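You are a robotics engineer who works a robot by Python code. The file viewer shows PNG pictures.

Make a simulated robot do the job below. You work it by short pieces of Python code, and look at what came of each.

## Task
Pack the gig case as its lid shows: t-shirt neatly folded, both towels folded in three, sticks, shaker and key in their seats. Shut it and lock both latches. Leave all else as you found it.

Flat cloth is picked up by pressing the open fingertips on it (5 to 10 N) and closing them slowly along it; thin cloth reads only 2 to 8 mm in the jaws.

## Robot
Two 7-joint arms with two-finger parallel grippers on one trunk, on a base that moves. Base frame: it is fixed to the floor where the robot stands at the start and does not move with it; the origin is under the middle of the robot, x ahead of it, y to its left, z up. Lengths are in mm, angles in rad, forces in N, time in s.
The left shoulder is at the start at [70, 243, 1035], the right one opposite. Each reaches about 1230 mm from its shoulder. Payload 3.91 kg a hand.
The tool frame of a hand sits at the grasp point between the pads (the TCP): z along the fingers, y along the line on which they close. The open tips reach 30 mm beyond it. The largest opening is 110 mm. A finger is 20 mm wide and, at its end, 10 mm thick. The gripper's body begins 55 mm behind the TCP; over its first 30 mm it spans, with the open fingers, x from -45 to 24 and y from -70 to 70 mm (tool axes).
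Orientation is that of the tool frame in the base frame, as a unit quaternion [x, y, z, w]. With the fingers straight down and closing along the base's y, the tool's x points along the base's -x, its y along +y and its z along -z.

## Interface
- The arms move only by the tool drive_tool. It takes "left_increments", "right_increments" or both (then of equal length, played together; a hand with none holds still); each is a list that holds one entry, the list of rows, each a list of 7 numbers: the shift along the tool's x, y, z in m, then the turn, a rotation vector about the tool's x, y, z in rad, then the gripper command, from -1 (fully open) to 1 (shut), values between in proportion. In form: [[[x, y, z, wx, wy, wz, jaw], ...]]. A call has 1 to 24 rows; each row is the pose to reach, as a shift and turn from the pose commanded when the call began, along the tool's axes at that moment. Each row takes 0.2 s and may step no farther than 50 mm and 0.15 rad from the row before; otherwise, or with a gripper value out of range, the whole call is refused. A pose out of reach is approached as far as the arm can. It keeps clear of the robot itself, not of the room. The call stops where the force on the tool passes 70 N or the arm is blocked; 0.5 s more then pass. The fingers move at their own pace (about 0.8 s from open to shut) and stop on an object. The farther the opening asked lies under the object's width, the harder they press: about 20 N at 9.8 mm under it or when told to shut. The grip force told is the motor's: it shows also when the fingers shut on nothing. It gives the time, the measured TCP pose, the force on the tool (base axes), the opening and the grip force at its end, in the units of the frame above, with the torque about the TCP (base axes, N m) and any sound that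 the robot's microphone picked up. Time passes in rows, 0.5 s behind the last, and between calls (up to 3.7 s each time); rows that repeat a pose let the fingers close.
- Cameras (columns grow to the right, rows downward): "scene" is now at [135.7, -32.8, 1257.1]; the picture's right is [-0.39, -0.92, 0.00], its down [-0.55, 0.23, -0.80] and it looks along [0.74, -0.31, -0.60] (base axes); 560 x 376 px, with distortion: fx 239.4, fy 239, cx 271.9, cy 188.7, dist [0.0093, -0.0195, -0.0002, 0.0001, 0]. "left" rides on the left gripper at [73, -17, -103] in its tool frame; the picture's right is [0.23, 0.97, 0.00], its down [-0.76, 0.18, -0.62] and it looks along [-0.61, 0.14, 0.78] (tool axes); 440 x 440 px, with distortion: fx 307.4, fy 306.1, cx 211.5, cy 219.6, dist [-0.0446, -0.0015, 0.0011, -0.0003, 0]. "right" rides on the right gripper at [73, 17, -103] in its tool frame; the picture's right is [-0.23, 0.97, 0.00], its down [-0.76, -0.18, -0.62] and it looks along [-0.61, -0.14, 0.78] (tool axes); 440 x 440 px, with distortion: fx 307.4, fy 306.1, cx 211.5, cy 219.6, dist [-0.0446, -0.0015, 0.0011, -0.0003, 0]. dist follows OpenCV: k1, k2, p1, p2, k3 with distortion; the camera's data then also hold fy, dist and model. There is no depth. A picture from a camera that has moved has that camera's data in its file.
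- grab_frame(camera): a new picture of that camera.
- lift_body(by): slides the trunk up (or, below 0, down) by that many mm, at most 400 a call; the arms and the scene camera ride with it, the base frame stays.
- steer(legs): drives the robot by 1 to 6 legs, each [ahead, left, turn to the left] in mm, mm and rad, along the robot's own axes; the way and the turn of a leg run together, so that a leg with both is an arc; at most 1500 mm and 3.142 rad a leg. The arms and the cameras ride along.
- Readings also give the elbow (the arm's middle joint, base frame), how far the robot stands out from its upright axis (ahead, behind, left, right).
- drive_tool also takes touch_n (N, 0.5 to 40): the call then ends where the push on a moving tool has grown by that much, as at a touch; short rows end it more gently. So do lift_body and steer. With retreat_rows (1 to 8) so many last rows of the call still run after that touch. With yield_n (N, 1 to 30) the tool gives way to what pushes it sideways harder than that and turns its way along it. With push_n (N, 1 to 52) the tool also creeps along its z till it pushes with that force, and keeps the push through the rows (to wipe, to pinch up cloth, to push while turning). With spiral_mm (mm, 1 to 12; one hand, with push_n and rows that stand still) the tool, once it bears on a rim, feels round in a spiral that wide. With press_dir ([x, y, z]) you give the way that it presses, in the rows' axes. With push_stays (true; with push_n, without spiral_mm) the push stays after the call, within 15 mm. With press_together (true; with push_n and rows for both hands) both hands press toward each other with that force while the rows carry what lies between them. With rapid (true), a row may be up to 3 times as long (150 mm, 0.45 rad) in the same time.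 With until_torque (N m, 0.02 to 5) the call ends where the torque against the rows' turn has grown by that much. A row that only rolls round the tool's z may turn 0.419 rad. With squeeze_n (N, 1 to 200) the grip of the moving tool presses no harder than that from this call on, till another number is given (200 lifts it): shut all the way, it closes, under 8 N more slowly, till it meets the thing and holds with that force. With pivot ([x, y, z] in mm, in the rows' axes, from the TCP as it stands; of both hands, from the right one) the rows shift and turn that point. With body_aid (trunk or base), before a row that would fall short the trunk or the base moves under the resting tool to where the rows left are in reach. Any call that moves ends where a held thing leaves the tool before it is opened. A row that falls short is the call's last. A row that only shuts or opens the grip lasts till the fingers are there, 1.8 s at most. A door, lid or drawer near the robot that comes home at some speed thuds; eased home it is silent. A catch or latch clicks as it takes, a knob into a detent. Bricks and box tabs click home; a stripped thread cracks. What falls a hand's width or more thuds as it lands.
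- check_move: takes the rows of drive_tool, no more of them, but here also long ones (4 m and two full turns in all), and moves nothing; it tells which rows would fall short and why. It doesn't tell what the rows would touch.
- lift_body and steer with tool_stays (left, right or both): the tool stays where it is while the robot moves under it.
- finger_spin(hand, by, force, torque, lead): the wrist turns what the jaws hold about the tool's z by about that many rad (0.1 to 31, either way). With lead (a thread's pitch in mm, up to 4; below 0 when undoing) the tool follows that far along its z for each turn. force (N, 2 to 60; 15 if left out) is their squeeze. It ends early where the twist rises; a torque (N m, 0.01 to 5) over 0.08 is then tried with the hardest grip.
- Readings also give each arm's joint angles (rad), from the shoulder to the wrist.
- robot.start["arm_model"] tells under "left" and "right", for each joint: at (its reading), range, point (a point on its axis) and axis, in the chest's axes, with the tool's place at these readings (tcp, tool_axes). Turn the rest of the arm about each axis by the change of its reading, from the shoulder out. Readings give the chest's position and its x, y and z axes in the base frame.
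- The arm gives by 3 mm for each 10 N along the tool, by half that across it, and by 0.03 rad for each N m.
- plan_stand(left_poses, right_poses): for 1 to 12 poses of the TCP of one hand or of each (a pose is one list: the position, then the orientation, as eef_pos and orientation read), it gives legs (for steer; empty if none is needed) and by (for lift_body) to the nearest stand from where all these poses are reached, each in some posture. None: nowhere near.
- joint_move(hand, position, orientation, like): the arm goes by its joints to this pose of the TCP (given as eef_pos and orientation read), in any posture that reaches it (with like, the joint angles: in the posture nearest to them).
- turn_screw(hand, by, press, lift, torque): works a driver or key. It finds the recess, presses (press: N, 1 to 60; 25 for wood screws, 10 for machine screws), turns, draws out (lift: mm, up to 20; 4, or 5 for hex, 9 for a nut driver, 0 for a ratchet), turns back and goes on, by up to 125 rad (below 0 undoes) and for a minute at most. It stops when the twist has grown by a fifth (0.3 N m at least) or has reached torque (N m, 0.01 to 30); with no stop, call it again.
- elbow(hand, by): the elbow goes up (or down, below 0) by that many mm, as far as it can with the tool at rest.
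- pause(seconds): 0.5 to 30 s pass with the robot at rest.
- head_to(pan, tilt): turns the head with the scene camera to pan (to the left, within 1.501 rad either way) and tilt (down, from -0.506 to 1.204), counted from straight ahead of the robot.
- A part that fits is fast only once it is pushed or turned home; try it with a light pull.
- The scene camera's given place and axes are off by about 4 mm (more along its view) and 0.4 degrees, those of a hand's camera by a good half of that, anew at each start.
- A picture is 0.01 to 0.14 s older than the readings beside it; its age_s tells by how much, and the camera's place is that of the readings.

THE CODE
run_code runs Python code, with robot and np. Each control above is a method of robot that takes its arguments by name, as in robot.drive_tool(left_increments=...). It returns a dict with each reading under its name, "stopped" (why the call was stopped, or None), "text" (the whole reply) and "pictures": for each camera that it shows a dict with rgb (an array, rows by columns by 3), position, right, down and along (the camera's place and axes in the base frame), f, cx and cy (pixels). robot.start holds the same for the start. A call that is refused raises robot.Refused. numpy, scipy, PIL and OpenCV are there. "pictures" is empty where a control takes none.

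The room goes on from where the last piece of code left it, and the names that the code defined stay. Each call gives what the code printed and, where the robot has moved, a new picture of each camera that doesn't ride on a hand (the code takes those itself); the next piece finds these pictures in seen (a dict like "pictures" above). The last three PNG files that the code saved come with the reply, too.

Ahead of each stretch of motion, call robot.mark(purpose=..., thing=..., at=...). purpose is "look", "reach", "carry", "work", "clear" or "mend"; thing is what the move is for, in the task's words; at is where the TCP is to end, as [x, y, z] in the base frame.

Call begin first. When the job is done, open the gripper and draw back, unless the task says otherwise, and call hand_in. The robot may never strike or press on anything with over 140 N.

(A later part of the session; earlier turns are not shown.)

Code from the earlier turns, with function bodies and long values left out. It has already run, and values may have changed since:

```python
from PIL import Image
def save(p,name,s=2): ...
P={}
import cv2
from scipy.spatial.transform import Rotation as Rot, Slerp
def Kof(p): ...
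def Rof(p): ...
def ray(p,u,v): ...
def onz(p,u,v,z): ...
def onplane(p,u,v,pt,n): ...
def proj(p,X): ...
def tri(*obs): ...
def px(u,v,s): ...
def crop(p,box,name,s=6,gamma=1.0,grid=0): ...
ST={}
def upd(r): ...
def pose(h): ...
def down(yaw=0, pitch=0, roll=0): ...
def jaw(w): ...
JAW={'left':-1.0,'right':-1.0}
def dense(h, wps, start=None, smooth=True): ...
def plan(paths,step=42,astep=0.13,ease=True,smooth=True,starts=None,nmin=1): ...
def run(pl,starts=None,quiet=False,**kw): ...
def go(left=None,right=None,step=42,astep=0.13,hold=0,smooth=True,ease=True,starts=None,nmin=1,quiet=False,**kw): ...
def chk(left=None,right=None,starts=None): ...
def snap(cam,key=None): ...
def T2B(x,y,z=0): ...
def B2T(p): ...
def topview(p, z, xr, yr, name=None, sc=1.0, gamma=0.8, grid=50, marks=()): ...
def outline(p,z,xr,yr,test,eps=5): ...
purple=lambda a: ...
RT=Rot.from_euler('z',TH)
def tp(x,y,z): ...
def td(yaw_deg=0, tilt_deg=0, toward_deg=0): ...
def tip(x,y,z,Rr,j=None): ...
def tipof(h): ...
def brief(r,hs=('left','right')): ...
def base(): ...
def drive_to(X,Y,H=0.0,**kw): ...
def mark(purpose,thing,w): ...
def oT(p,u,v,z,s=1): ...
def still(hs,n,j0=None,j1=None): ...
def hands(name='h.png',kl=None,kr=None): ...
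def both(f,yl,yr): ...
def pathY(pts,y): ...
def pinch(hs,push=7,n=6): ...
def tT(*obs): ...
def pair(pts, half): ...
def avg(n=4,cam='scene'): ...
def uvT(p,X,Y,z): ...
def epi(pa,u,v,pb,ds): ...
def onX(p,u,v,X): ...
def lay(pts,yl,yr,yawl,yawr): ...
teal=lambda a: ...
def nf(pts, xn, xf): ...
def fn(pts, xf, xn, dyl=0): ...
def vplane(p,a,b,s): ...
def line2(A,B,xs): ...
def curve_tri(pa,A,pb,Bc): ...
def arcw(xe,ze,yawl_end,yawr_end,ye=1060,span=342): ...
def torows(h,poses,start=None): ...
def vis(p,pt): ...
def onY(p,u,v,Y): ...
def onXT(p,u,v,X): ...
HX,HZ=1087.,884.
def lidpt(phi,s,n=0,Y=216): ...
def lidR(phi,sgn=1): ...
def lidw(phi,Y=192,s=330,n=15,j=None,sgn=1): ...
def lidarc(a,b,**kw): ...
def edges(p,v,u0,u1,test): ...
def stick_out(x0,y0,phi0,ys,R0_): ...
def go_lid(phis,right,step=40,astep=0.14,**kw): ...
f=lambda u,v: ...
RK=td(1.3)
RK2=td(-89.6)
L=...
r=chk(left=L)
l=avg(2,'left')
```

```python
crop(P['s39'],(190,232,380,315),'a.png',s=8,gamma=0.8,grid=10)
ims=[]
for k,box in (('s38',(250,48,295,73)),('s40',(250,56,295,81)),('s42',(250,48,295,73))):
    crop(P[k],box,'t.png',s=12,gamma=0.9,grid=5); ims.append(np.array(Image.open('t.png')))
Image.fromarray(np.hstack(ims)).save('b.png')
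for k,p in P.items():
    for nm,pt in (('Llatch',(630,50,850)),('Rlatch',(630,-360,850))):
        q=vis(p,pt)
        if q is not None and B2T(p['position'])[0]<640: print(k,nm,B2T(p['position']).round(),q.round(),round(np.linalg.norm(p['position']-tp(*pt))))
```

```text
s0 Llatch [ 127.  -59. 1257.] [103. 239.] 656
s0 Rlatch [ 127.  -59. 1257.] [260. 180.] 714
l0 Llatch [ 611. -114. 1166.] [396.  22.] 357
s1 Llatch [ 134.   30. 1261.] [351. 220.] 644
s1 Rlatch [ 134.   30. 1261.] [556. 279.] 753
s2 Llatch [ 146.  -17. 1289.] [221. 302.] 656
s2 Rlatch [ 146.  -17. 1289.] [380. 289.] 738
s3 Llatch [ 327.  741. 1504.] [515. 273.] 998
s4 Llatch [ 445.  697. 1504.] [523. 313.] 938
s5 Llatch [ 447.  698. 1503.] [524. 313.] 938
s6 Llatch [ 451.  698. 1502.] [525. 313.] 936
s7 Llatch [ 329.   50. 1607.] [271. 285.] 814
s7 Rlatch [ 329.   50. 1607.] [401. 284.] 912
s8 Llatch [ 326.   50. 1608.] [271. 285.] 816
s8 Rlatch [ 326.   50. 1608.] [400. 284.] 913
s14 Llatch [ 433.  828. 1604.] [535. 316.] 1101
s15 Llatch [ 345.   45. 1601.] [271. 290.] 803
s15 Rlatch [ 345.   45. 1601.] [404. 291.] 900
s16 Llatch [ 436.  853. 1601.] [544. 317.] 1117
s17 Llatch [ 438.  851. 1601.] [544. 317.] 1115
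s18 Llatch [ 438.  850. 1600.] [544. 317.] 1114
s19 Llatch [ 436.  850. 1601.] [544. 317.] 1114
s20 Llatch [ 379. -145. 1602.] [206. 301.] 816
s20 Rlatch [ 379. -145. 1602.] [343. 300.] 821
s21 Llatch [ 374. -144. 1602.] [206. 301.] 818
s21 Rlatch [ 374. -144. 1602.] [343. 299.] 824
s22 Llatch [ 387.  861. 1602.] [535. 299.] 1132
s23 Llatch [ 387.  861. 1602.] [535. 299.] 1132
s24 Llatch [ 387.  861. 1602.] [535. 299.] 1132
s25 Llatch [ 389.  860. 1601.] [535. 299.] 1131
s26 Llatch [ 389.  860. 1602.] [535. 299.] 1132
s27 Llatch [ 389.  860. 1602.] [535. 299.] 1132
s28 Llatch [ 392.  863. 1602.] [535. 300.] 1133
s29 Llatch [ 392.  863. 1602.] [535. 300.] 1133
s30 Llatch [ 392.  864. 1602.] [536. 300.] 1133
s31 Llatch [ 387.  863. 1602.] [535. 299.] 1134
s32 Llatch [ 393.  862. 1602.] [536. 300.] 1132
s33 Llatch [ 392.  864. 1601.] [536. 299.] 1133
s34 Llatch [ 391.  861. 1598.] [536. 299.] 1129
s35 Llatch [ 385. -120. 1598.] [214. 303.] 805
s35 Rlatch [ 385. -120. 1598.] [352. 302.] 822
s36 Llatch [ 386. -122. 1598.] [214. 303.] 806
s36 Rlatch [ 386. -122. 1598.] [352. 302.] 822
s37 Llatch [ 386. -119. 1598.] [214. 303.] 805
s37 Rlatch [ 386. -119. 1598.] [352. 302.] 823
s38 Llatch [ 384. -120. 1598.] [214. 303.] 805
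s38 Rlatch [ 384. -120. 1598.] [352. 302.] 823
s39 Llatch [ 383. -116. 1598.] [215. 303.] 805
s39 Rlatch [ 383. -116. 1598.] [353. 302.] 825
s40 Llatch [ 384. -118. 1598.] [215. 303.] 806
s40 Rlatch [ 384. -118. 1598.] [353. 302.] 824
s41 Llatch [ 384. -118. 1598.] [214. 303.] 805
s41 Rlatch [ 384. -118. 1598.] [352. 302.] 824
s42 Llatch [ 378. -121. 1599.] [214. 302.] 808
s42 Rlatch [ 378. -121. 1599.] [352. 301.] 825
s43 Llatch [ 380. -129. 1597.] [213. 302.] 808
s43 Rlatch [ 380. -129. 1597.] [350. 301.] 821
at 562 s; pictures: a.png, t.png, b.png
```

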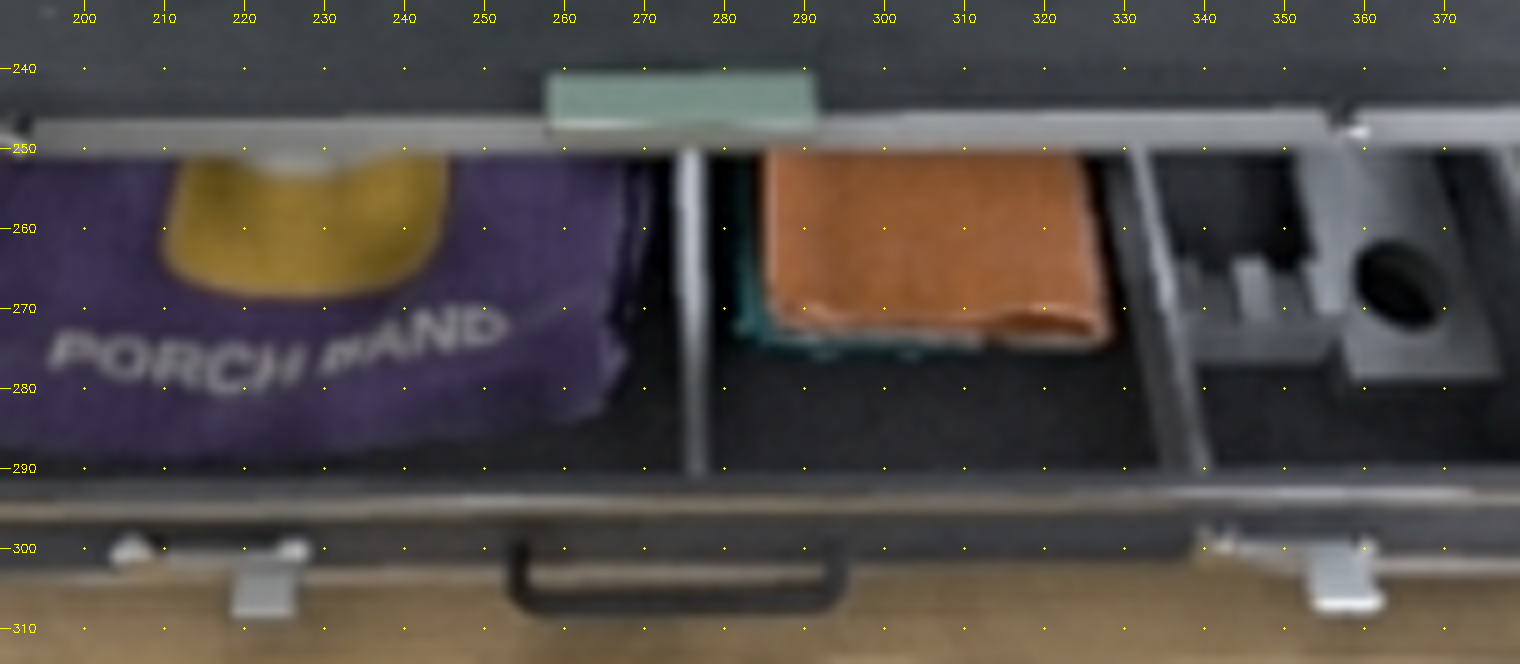

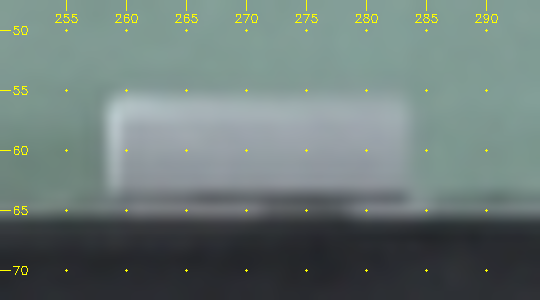

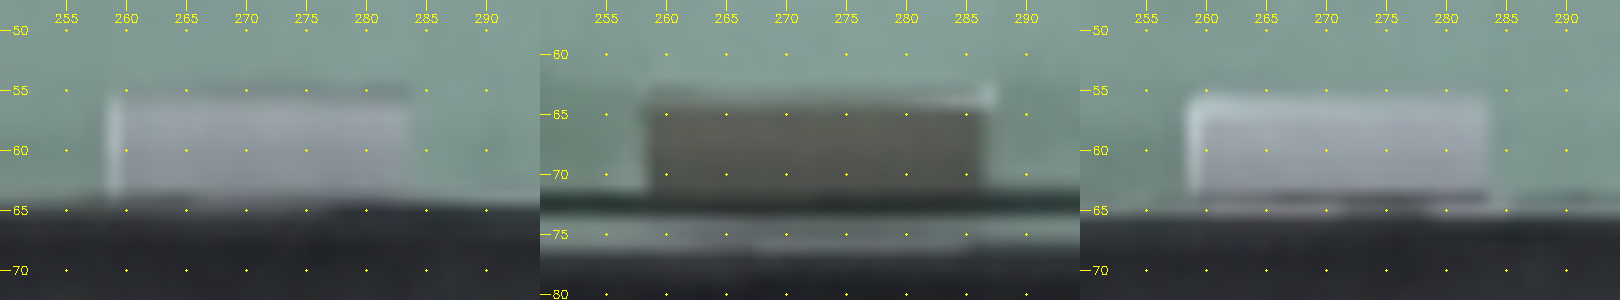

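```python
def lidray(p,u,v,phi):
    o,d=ray(p,u,v); o=B2T(o); d=RT.inv().apply(d); a=np.radians(phi); U=np.array([-np.cos(a),0,np.sin(a)]); N=np.array([np.sin(a),0,np.cos(a)]); h=np.array([HX,0,HZ])
    return np.array([(o-h)@U,(o-h)@N]),np.array([d@U,d@N])
def lidx(*obs):
    A=[];b=[]
    for o in obs:
        q,d=lidray(*o); n=np.array([-d[1],d[0]]); n/=np.linalg.norm(n); A.append(n); b.append(n@q)
    x=np.linalg.lstsq(np.array(A),np.array(b),rcond=None)[0]; return x.round(1),(np.array(A)@x-b).round(1)
print('inner edge',lidx((P['s38'],271,65.5,102),(P['s40'],272,76.7,88),(P['s39'],274,251,24.6)))
print('tab end',lidx((P['s38'],271,55.5,102),(P['s40'],272,63.7,88),(P['s39'],274,248,24.6)))
print('tab root',lidx((P['s38'],271,64,102),(P['s40'],272,71.3,88),(P['s39'],274,241,24.6)))
p=P['s39']
for u in (257.7,291.7):
    o,d=ray(p,u,247.5); o=B2T(o); d=RT.inv().apply(d); t=(1100-o[2])/d[2]; print(o+t*d)
def tabR(phi,beta=50):
    a=np.radians(phi); u=np.array([-np.cos(a),0,np.sin(a)]); Yv=np.array([0,1.,0]); b=np.radians(beta)
    z=-np.cos(b)*u+np.sin(b)*Yv; x=np.sin(b)*u+np.cos(b)*Yv; return RT*Rot.from_matrix(np.stack([x,np.cross(z,x),z],1))
def tabw(phi,back=0,s=461,n=24,Y=-135,beta=50,j=None):
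    Rr=tabR(phi,beta); q=lidpt(phi,s,n,Y)-back*(RT.inv()*Rr).apply([0,0,1]); return tip(*q,Rr,j)
for beta in (50,40):
    chk(right=[tip(850,-560,1250,td(-60,20,90)),tip(1080,-330,1420,td(-85,40,100)),tabw(102,60,beta=beta),tabw(102,beta=beta)]+[tabw(x,beta=beta) for x in (85,68,51,34,17,0)]+[tabw(0,50,beta=beta)])
```

```text
inner edge (array([448.4,  -3.6]), array([-0.3,  0.2, -0.1]))
tab end (array([473. ,  22.7]), array([ 0.1, -0.1,  0. ]))
tab root (array([449.8,  26.6]), array([-1.1,  1. , -0.3]))
[ 668.8  -85.7 1100. ]
[ 668.4 -164.8 1100. ]
right hand would fall short: row 8, 9, 10, 11 (row 8: joint 4 at its end (1 is at the shoulder); short by 106.0 mm and 0.227 rad; another posture of the arm reaches the last pose; with body_aid the robot looks for a place from which the rows are in reach)
right hand would fall short: row 8, 9, 10, 11 (row 8: joint 4 at its end (1 is at the shoulder); short by 125.0 mm and 0.262 rad; another posture of the arm reaches the last pose; with body_aid the robot looks for a place from which the rows are in reach)
at 562 s; pictures: scene
```

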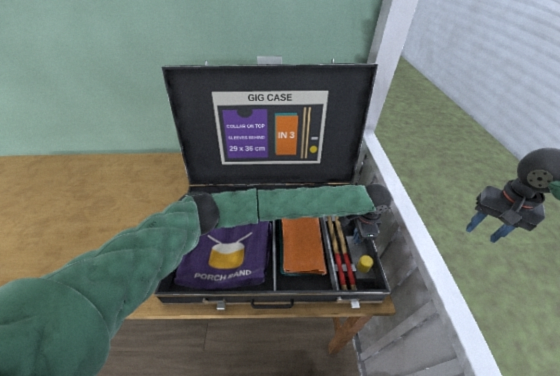

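```python
def shifted(w,dx,dy=0,dz=0): return [(p+RT.apply([dx,dy,dz]),Rr,j) for p,Rr,j in w]
for dx,dy,beta in ((90,0,50),(120,0,50),(90,0,58),(120,0,58)):
    w=[tip(850,-560,1250,td(-60,20,90)),tip(1080,-330,1420,td(-85,40,100)),tabw(102,60,beta=beta),tabw(102,beta=beta)]+[tabw(x,beta=beta) for x in (85,68,51,42,34,25,17,0)]+[tabw(0,50,beta=beta)]
    print(dx,dy,beta,end=' '); chk(right=w[:1]+shifted(w[1:],dx,dy))
crop(P['s2'],(200,280,410,320),'a.png',s=7,gamma=0.8,grid=10)
crop(P['s0'],(80,215,140,265),'b.png',s=14,gamma=0.8,grid=10)
crop(P['s1'],(330,200,390,245),'c.png',s=14,gamma=0.8,grid=10)
```

```text
90 0 50 right hand would fall short: row 10, 11, 12, 13 (row 10: the arm would meet the other arm; short by 51.0 mm and 0.122 rad; another posture of the arm reaches the last pose; with body_aid the robot looks for a place from which the rows are in reach)
120 0 50 right hand would fall short: row 3, 4, 10, 11, 12, 13 (row 3: the arm is stretched; short by 32.0 mm and 0.035 rad; another posture of the arm reaches the last pose; with body_aid the robot looks for a place from which the rows are in reach)
90 0 58 right hand would fall short: row 10, 11, 12, 13 (row 10: the arm would meet the other arm; short by 53.0 mm and 0.122 rad; another posture of the arm reaches the last pose; with body_aid the robot looks for a place from which the rows are in reach)
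120 0 58 right hand would fall short: row 3, 4, 10, 11, 12, 13 (row 3: the arm is stretched; short by 18.0 mm and 0.035 rad; another posture of the arm reaches the last pose; with body_aid the robot looks for a place from which the rows are in reach)
at 562 s; pictures: scene, a.png, b.png, c.png
```

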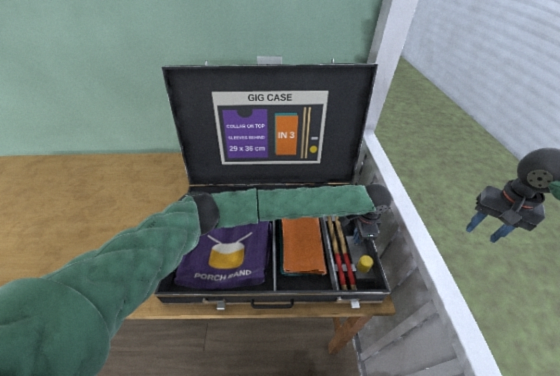

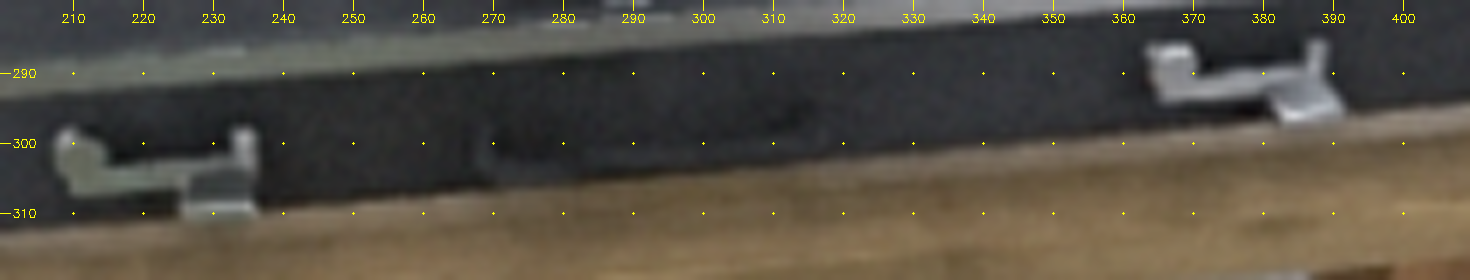

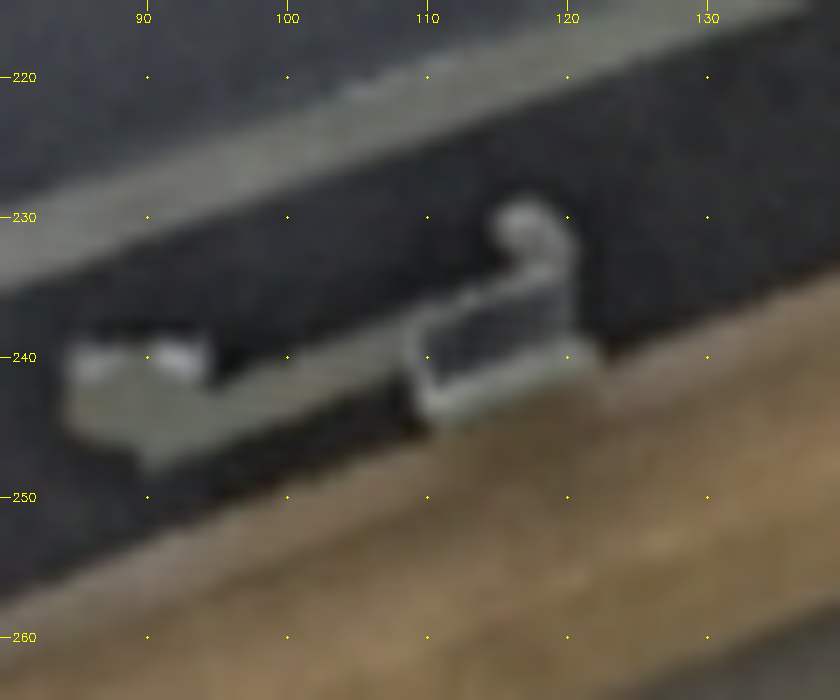

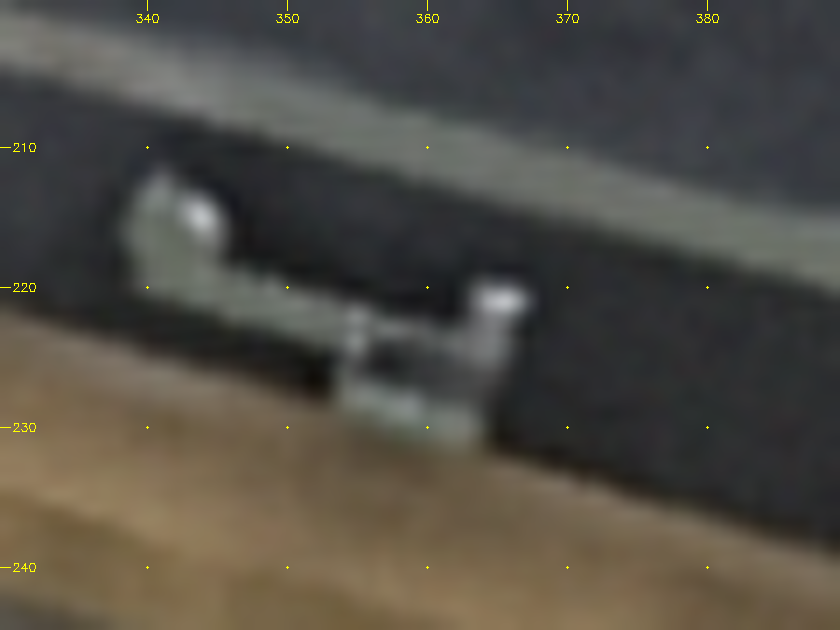

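```python
mark('clear','key',tip(837,-400,975,RK2))
go(left=[tip(837.2,-424,854.5,RK2,jaw(18))],quiet=True)
go(left=[tip(837.2,-424,890,RK2,jaw(18)),tip(835,-385,965,td(-92),jaw(18)),tip(800,-300,1030,td(-100),jaw(18))])
l=avg(3,'left'); P['l53']=l; save(l,'b.png',2)
topview(l,850,(630,1100),(-490,-220),'a.png',sc=2.5,grid=0)
```

```text
t=564.2 stopped=None
 left tipT [ 798.7 -300.3 1030.3] zdir [(0.0), (-0.0), (-1.0)] xdir [(0.17), (0.99), (-0.0)] F_T [-0.4 -0.1 -0.5] Tq [0.03, -0.06, 0.0] w 18.0 g 0.2 elbowT [ 808.  203. 1195.] j [1.189, 0.22, -1.463, 1.941, 1.215, -1.716, -0.065]
 left joints allow a turn about the tool's z of: [2.967, -3.142]
at 564 s; pictures: scene, b.png, a.png
```

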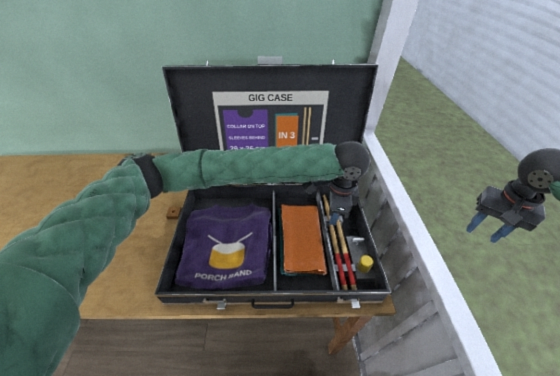

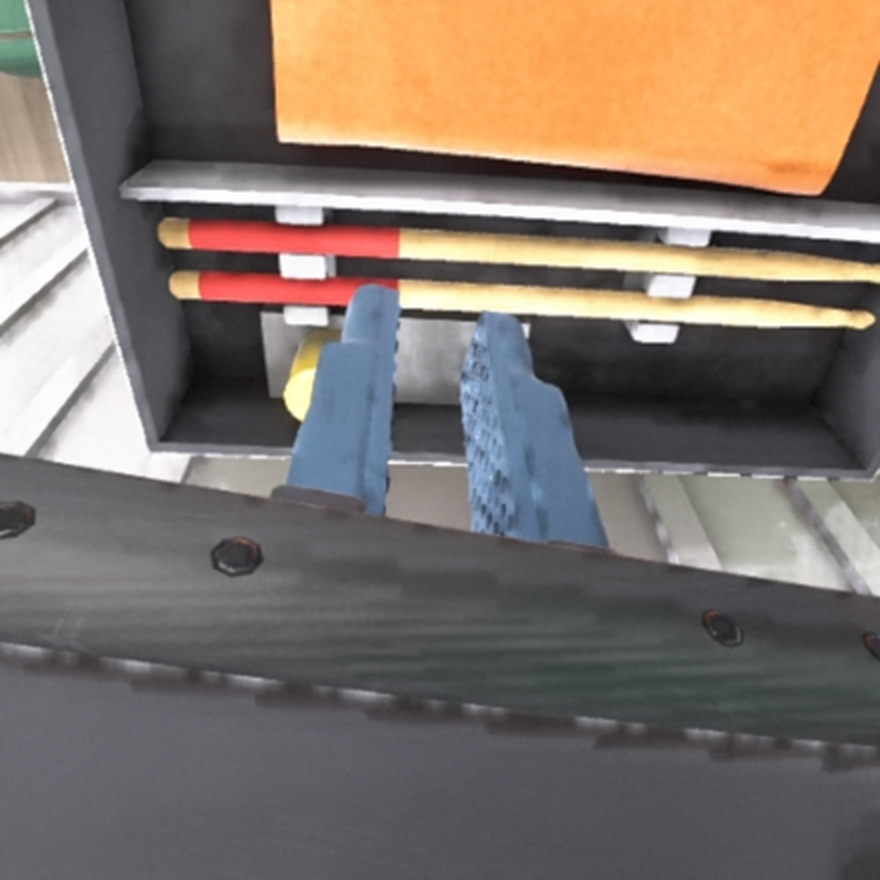

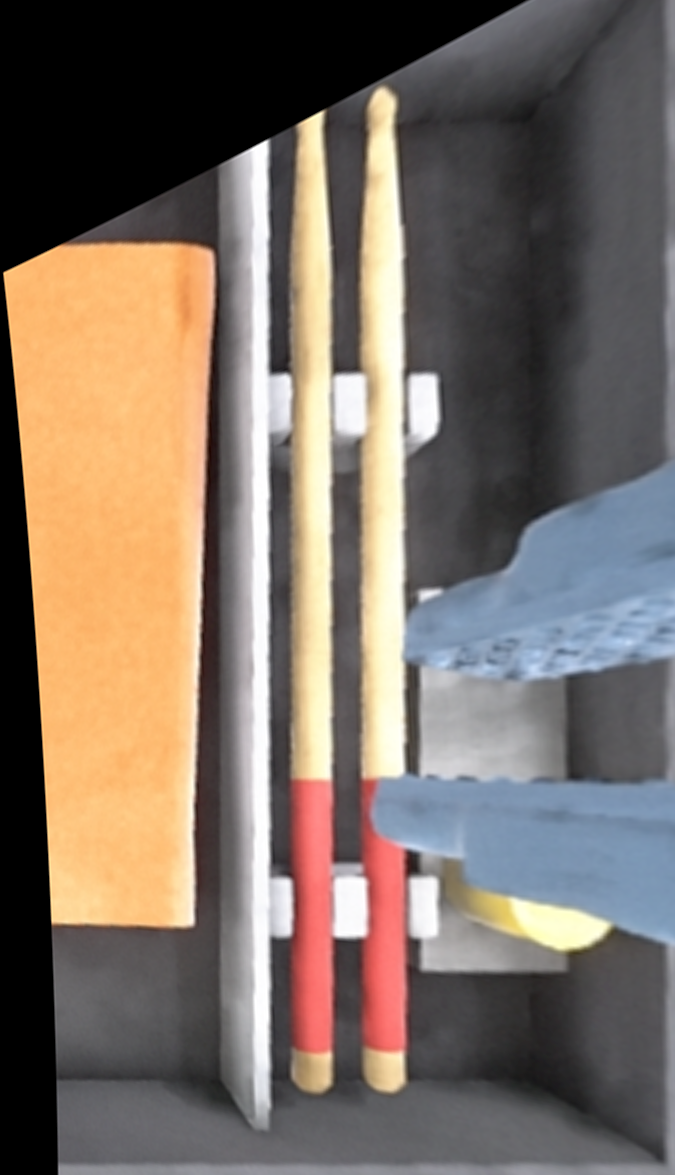

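```python
mark('reach','lid',tabw(102))
drive_to(148,-120)
RL=td(-180,62,0)
L=[tip(660,-120,1040,td(-125,15,0),jaw(12)),tip(590,40,990,td(-155,38,0),jaw(6)),tip(555,60,900,RL,1.0)]
Rr=[tip(800,-560,1250,td(-55,18,90),jaw(36)),tip(1050,-340,1410,td(-82,40,100),jaw(30)),tabw(102,55,j=jaw(28))]
r=chk(left=L,right=Rr)
if 'every row' in r['text']: go(left=L,right=Rr,step=46,astep=0.14)
p=avg(2,'scene'); P['s44']=p; l,r=hands('b.png','l54','r54'); save(p,'a.png',2)
```

```text
base [145.505, -116.533, -0.001] chest z 1388.6 stopped None
left hand would fall short: row 2, 3 (row 2: joint 4 at its end (1 is at the shoulder); short by 91.0 mm and 0.314 rad; another posture of the arm reaches the last pose; with body_aid the robot looks for a place from which the rows are in reach)
at 566 s; pictures: scene, b.png, a.png
```

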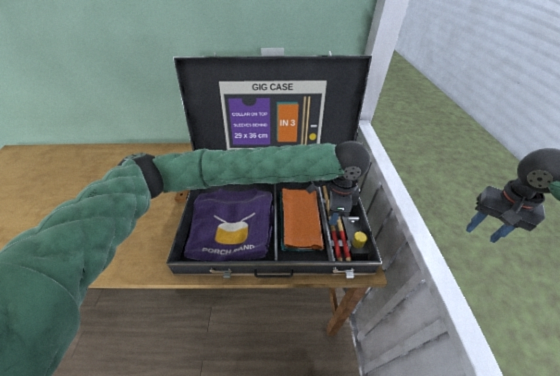

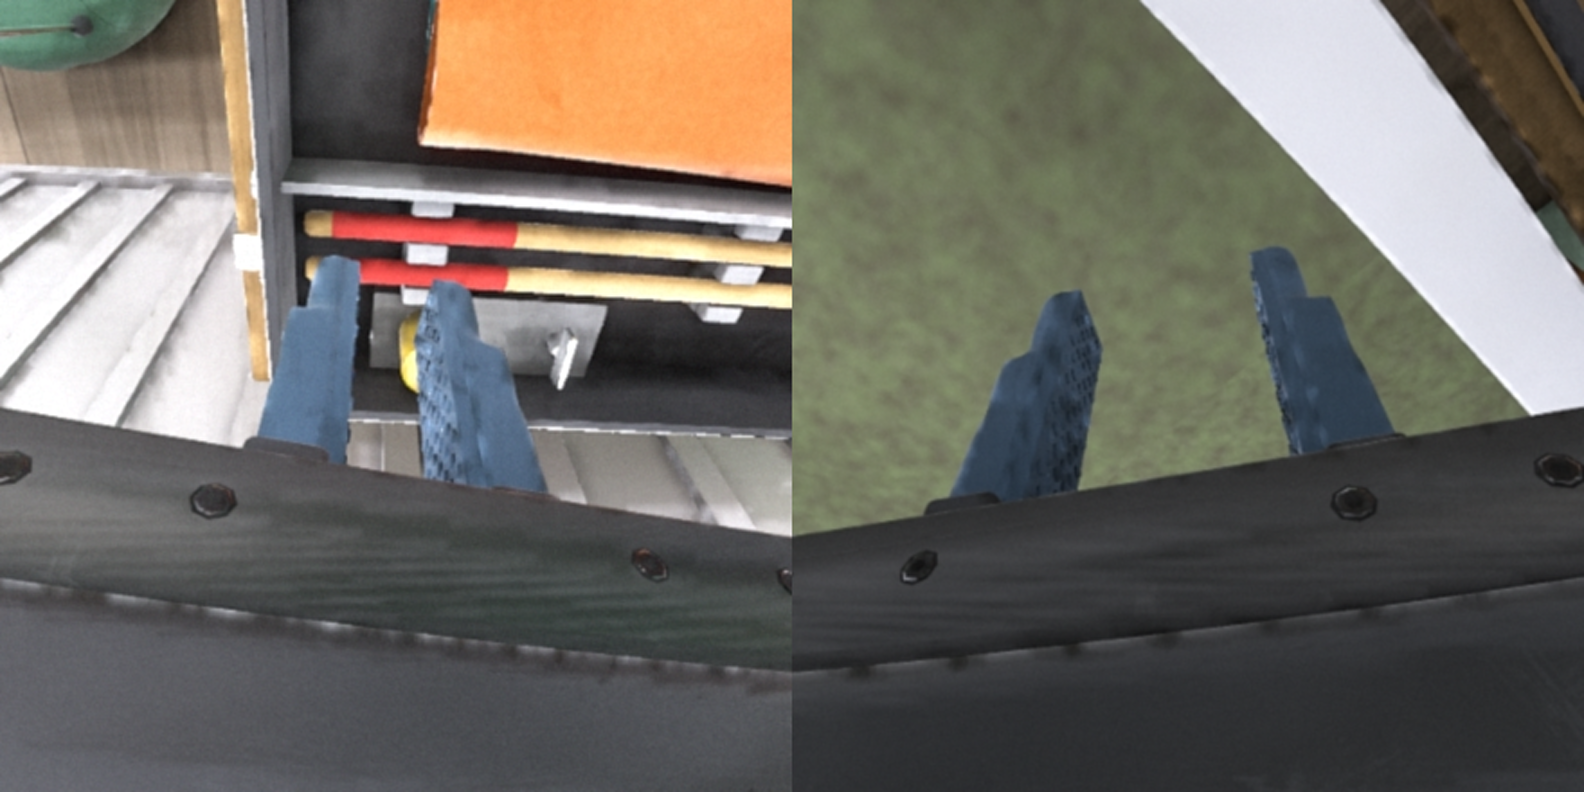

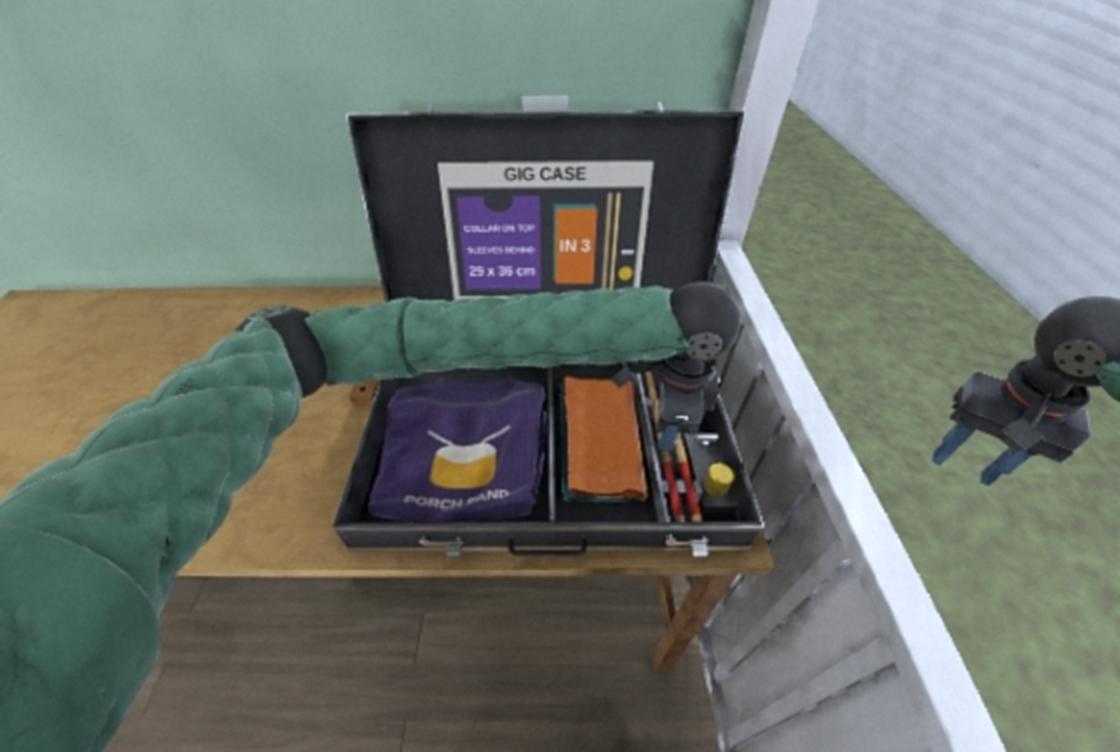

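```python
L=[tip(720,-100,1040,td(-85),jaw(25)),tip(720,170,1030,td(-60),jaw(40)),tip(700,400,1010,td(-35),jaw(55))]
r=chk(left=L,right=Rr)
if 'every row' in r['text']: go(left=L,right=Rr,step=46,astep=0.14)
p=avg(3,'scene'); P['s45']=p; l,r=hands('b.png','l55','r55'); save(p,'a.png',2)
```

```text
every row is in reach
t=571.3 stopped=None
 left tipT [ 702.1  399.4 1008.6] zdir [(0.0), (0.0), (-1.0)] xdir [(-0.82), (0.57), (-0.0)] F_T [-0.2  0.  -0.5] Tq [0.0, -0.03, 0.0] w 54.0 g 0.0 elbowT [ 283.  661. 1358.] j [0.963, 1.499, -1.264, 2.138, 1.363, -1.335, 0.045]
 right tipT [1217.5 -173.6 1364. ] zdir [(-0.14), (0.76), (-0.63)] xdir [(0.16), (0.65), (0.75)] F_T [-0.8  1.   0.7] Tq [-0.1, -0.15, -0.04] w 27.4 g 0.0 elbowT [ 746. -450. 1462.] j [1.707, 0.234, -1.63, 0.518, -0.602, 1.546, -1.157]
 left joints allow a turn about the tool's z of: [2.967, -2.967] | right joints allow a turn about the tool's z of: [4.189, -1.745]
at 571 s; pictures: scene, b.png, a.png
```

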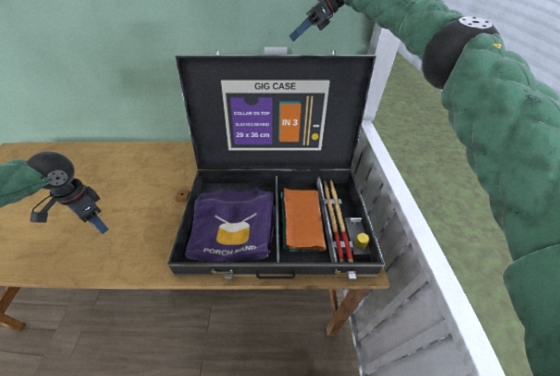

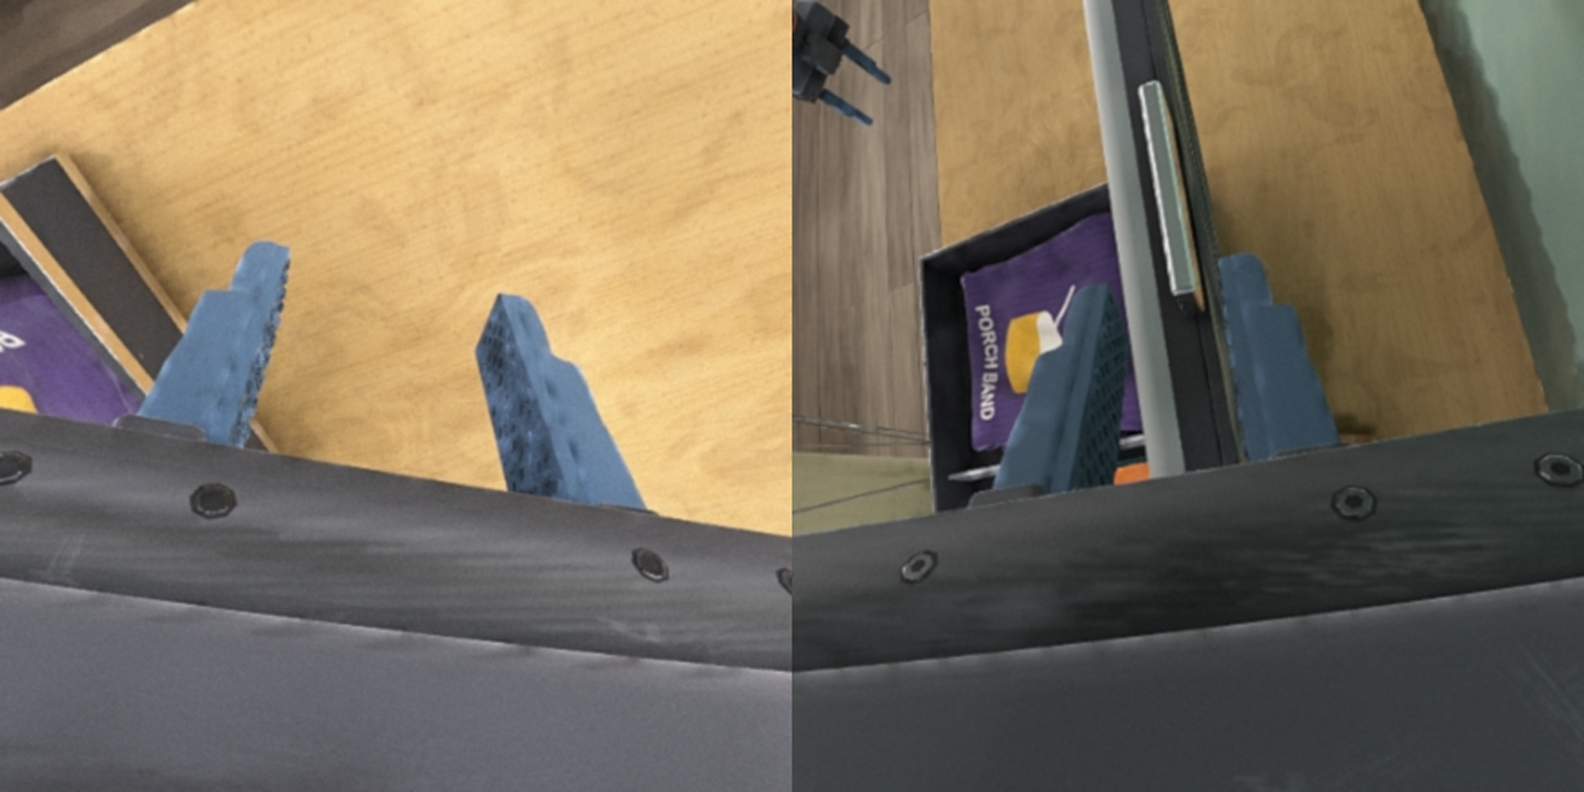

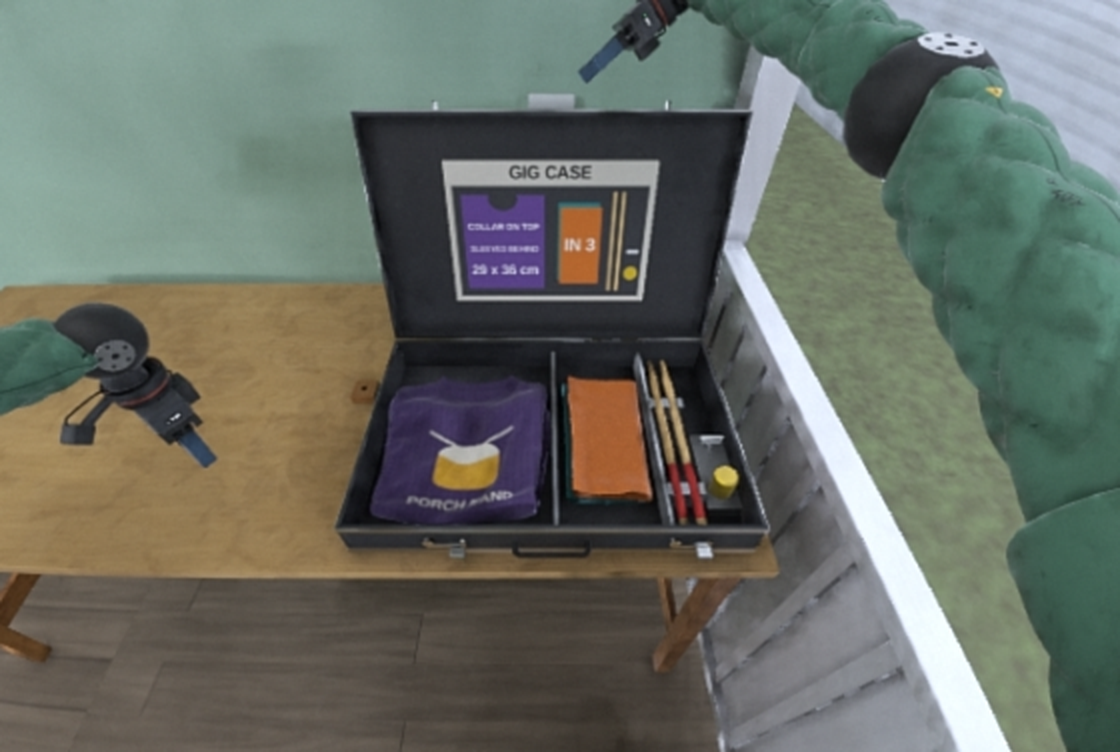

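```python
p=avg(6,'scene'); topview(p,832,(620,1110),(-490,240),'a.png',sc=1.8)
r=P['r55']
def tolid(q,phi):
    a=np.radians(phi); d=q-np.array([HX,0,HZ]); return np.array([d@[-np.cos(a),0,np.sin(a)],d@[np.sin(a),0,np.cos(a)],q[1]]).round(1)
def onS(p,u,v,s,phi):
    o,d=ray(p,u,v); o=B2T(o); d=RT.inv().apply(d); a=np.radians(phi); U=np.array([-np.cos(a),0,np.sin(a)]); t=(s-(o-np.array([HX,0,HZ]))@U)/(d@U); return tolid(o+t*d,phi)
for s in (469,473,477):
    print(s,[onS(r,(u-792)/1.8,v/1.8,s,102).tolist() for u,v in ((1139,85),(1158,81),(1174,294),(1195,290))])
print('lid face',[onS(r,(u-792)/1.8,v/1.8,447,102).tolist() for u,v in ((1150,475),(1240,460),(1180,312),(1203,308))])
crop(r,(170,30,260,190),'b.png',s=6,gamma=0.8,grid=10)
```

```text
469 [[469.0, 24.8, -77.0], [469.0, 31.9, -77.4], [469.0, 25.4, -159.4], [469.0, 32.4, -159.5]]
473 [[473.0, 25.3, -80.6], [473.0, 32.2, -81.0], [473.0, 25.9, -161.0], [473.0, 32.7, -161.1]]
477 [[477.0, 25.8, -84.2], [477.0, 32.5, -84.5], [477.0, 26.3, -162.7], [477.0, 33.0, -162.8]]
lid face [[447.0, 4.5, -214.8], [447.0, 36.3, -214.6], [447.0, 24.0, -157.8], [447.0, 32.5, -158.1]]
at 571 s; pictures: a.png, b.png
```

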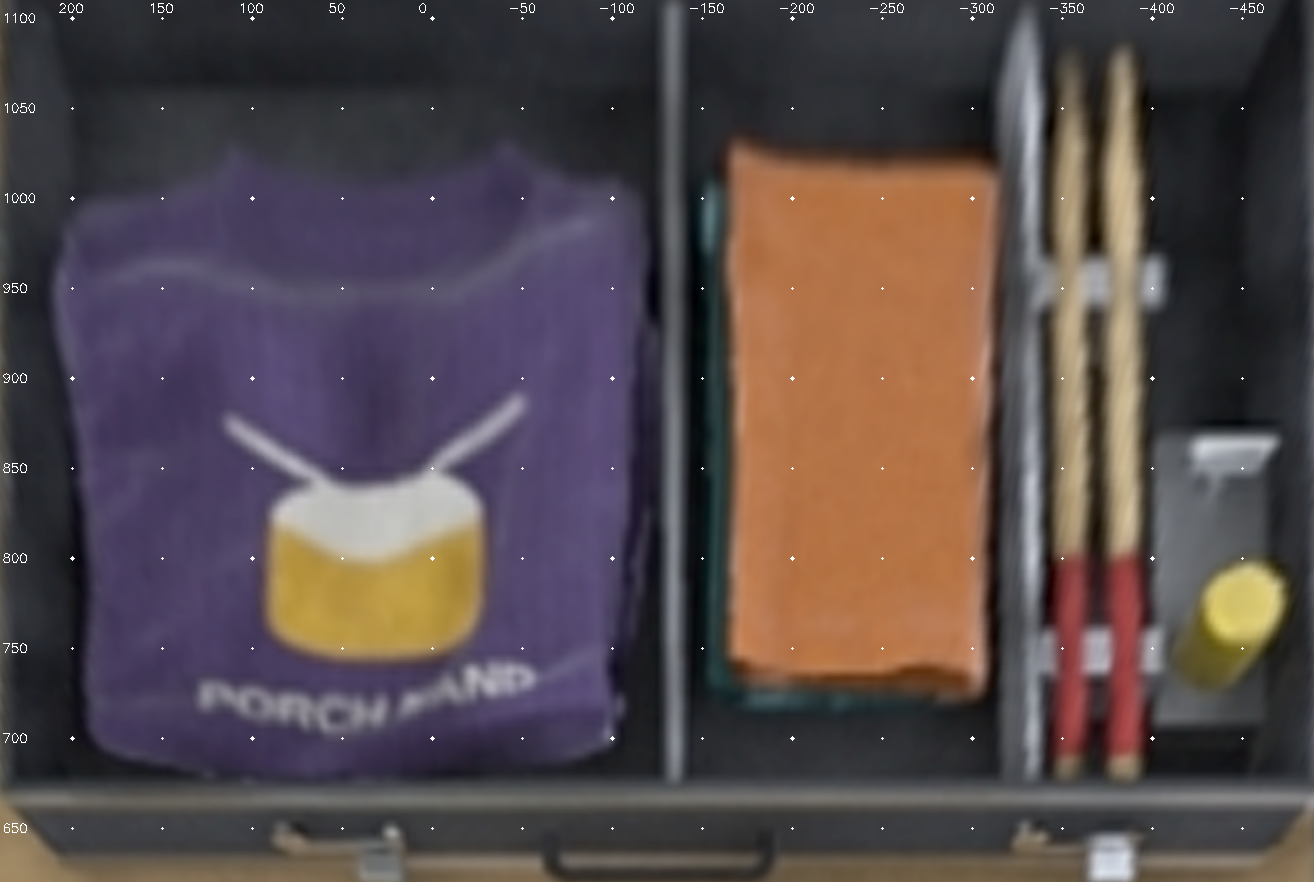

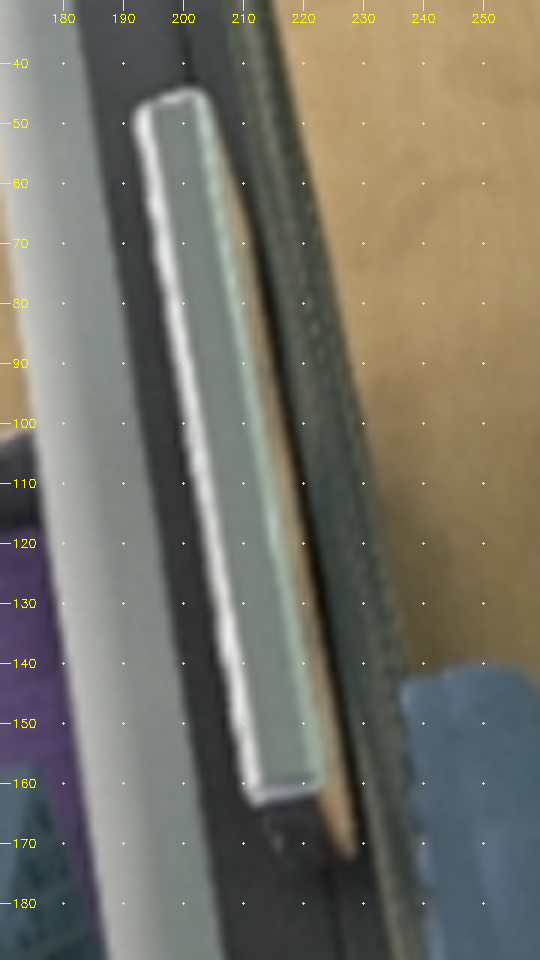

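```python
TW=dict(s=461,n=24.5,Y=-120)
go(right=[tabw(102.6,20,j=jaw(24),**TW),tabw(102.6,0,j=jaw(20),**TW)],step=25,quiet=True)
go(right=[tabw(102.6,0,j=jaw(12),**TW)])
P['r56']=snap('right')
chk(right=[tabw(x,**TW) for x in (85,68,51,42,34,25,17,0)])
save(P['r56'],'b.png',2)
```

```text
t=573.5 stopped=None
 right tipT [1211.9 -119.1 1328.3] zdir [(-0.14), (0.77), (-0.63)] xdir [(0.17), (0.64), (0.75)] F_T [-0.5  0.9  0.5] Tq [-0.08, -0.1, 0.0] w 11.5 g 0.0 elbowT [ 751. -439. 1443.] j [1.672, 0.216, -1.621, 0.588, -0.614, 1.454, -1.124]
 right joints allow a turn about the tool's z of: [4.363, -1.92]
every row is in reach
at 574 s; pictures: scene, b.png
```

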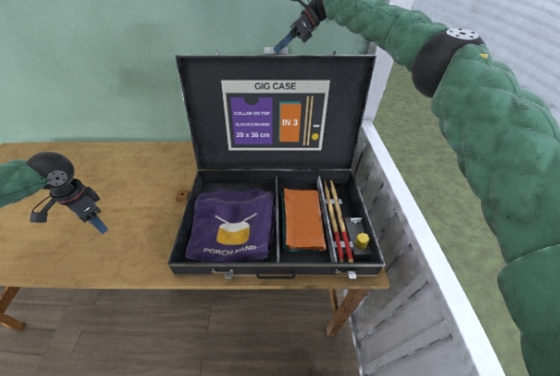

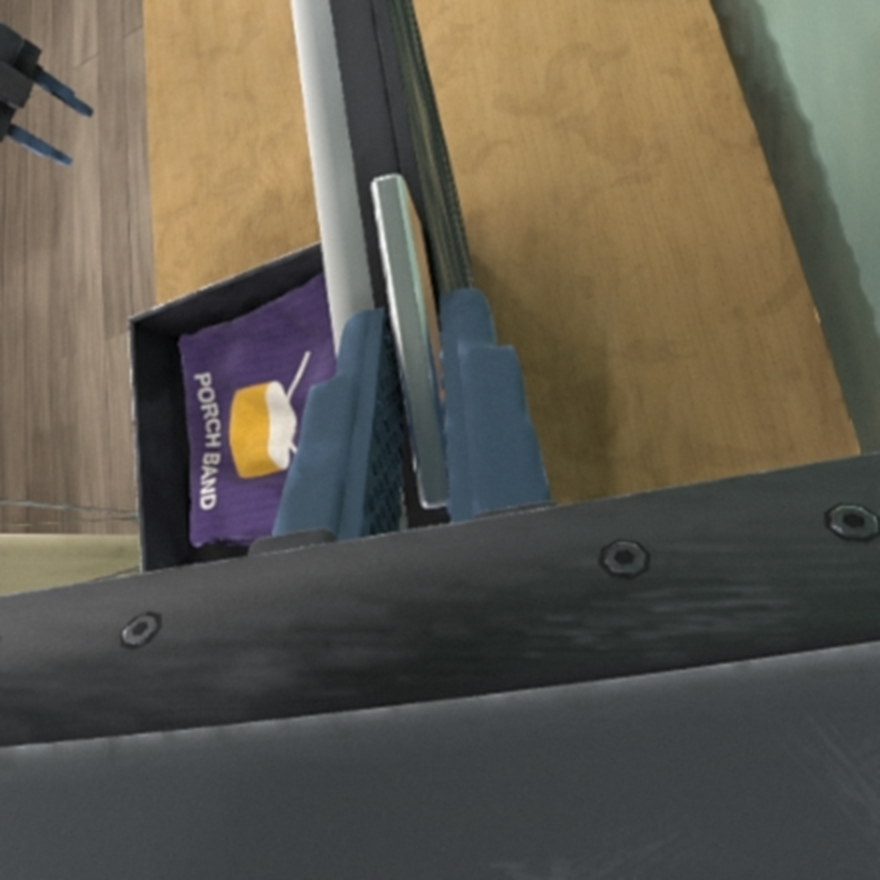

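```python
mark('work','lid',tabw(0,**TW))
def tabrows(phis): return {'right':[(tabw(x,**TW)[0],tabw(x,**TW)[1],JAW['right']) for x in phis]}
run(tabrows([101,98,94,90,86,82,78,74,70,66,62,58,55]))
P['r57']=snap('right')
a=np.asarray(P['r57']['rgb']).astype(np.uint8); b=np.asarray(P['r56']['rgb']).astype(np.uint8)
Image.fromarray(cv2.resize(np.hstack([b,a]),None,fx=1.8,fy=1.8,interpolation=cv2.INTER_CUBIC)).save('b.png')
```

```text
t=576.6 stopped=None
 right tipT [ 841.2 -118.9 1274.3] zdir [(0.37), (0.76), (-0.53)] xdir [(-0.43), (0.65), (0.63)] F_T [-3.6  1.8  0.8] Tq [-0.14, -0.05, -0.07] w 11.9 g 1.5 elbowT [ 577. -739. 1531.] j [1.986, 0.838, -2.042, 2.204, -1.929, 0.311, -0.182]
 right joints allow a turn about the tool's z of: [3.491, -3.84]
at 577 s; pictures: scene, b.png
```

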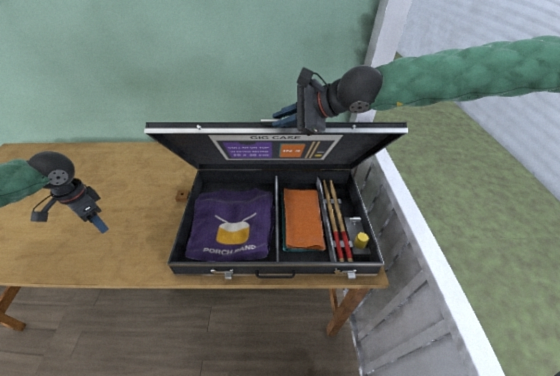

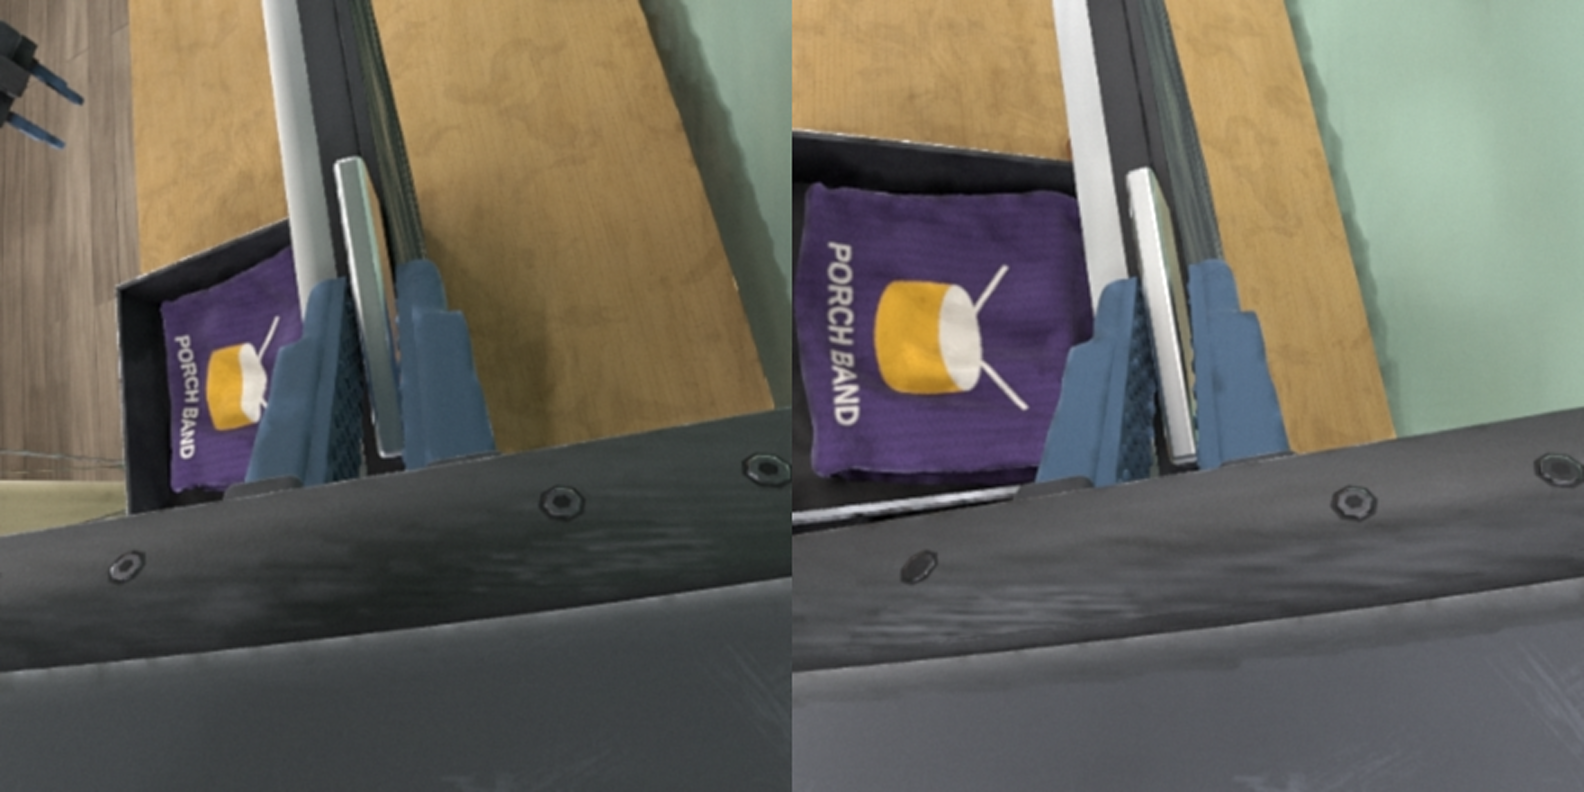

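```python
def onYlid(p,u,v,phi):
    return [tolid(onY(p,u/1.8,v/1.8,Y),phi) for Y in ()] 
def fit_tab(p,far,near,phi):
    best=None
    for s in np.arange(455,490,0.25):
        a=onS(p,far[0]/1.8,far[1]/1.8,s,phi); b=onS(p,near[0]/1.8,near[1]/1.8,s,phi); e=abs(a[2]-b[2]-80)
        if best is None or e<best[0]: best=(e,a,b)
    return best
print(fit_tab(P['r56'],(348,157),(391,456),102.6)); print(fit_tab(P['r57'],(348,168),(392,461),55)); print(tolid(tipof('right'),55))
```

```text
(np.float64(0.0), array([474.5,  24.3, -81.6]), array([ 474.5,   23.4, -161.6]))
(np.float64(0.0), array([470.8,  20.6, -82.4]), array([ 470.8,   19.9, -162.4]))
[ 460.7   22.5 -118.9]
at 577 s; pictures: none, as the robot has not moved
```

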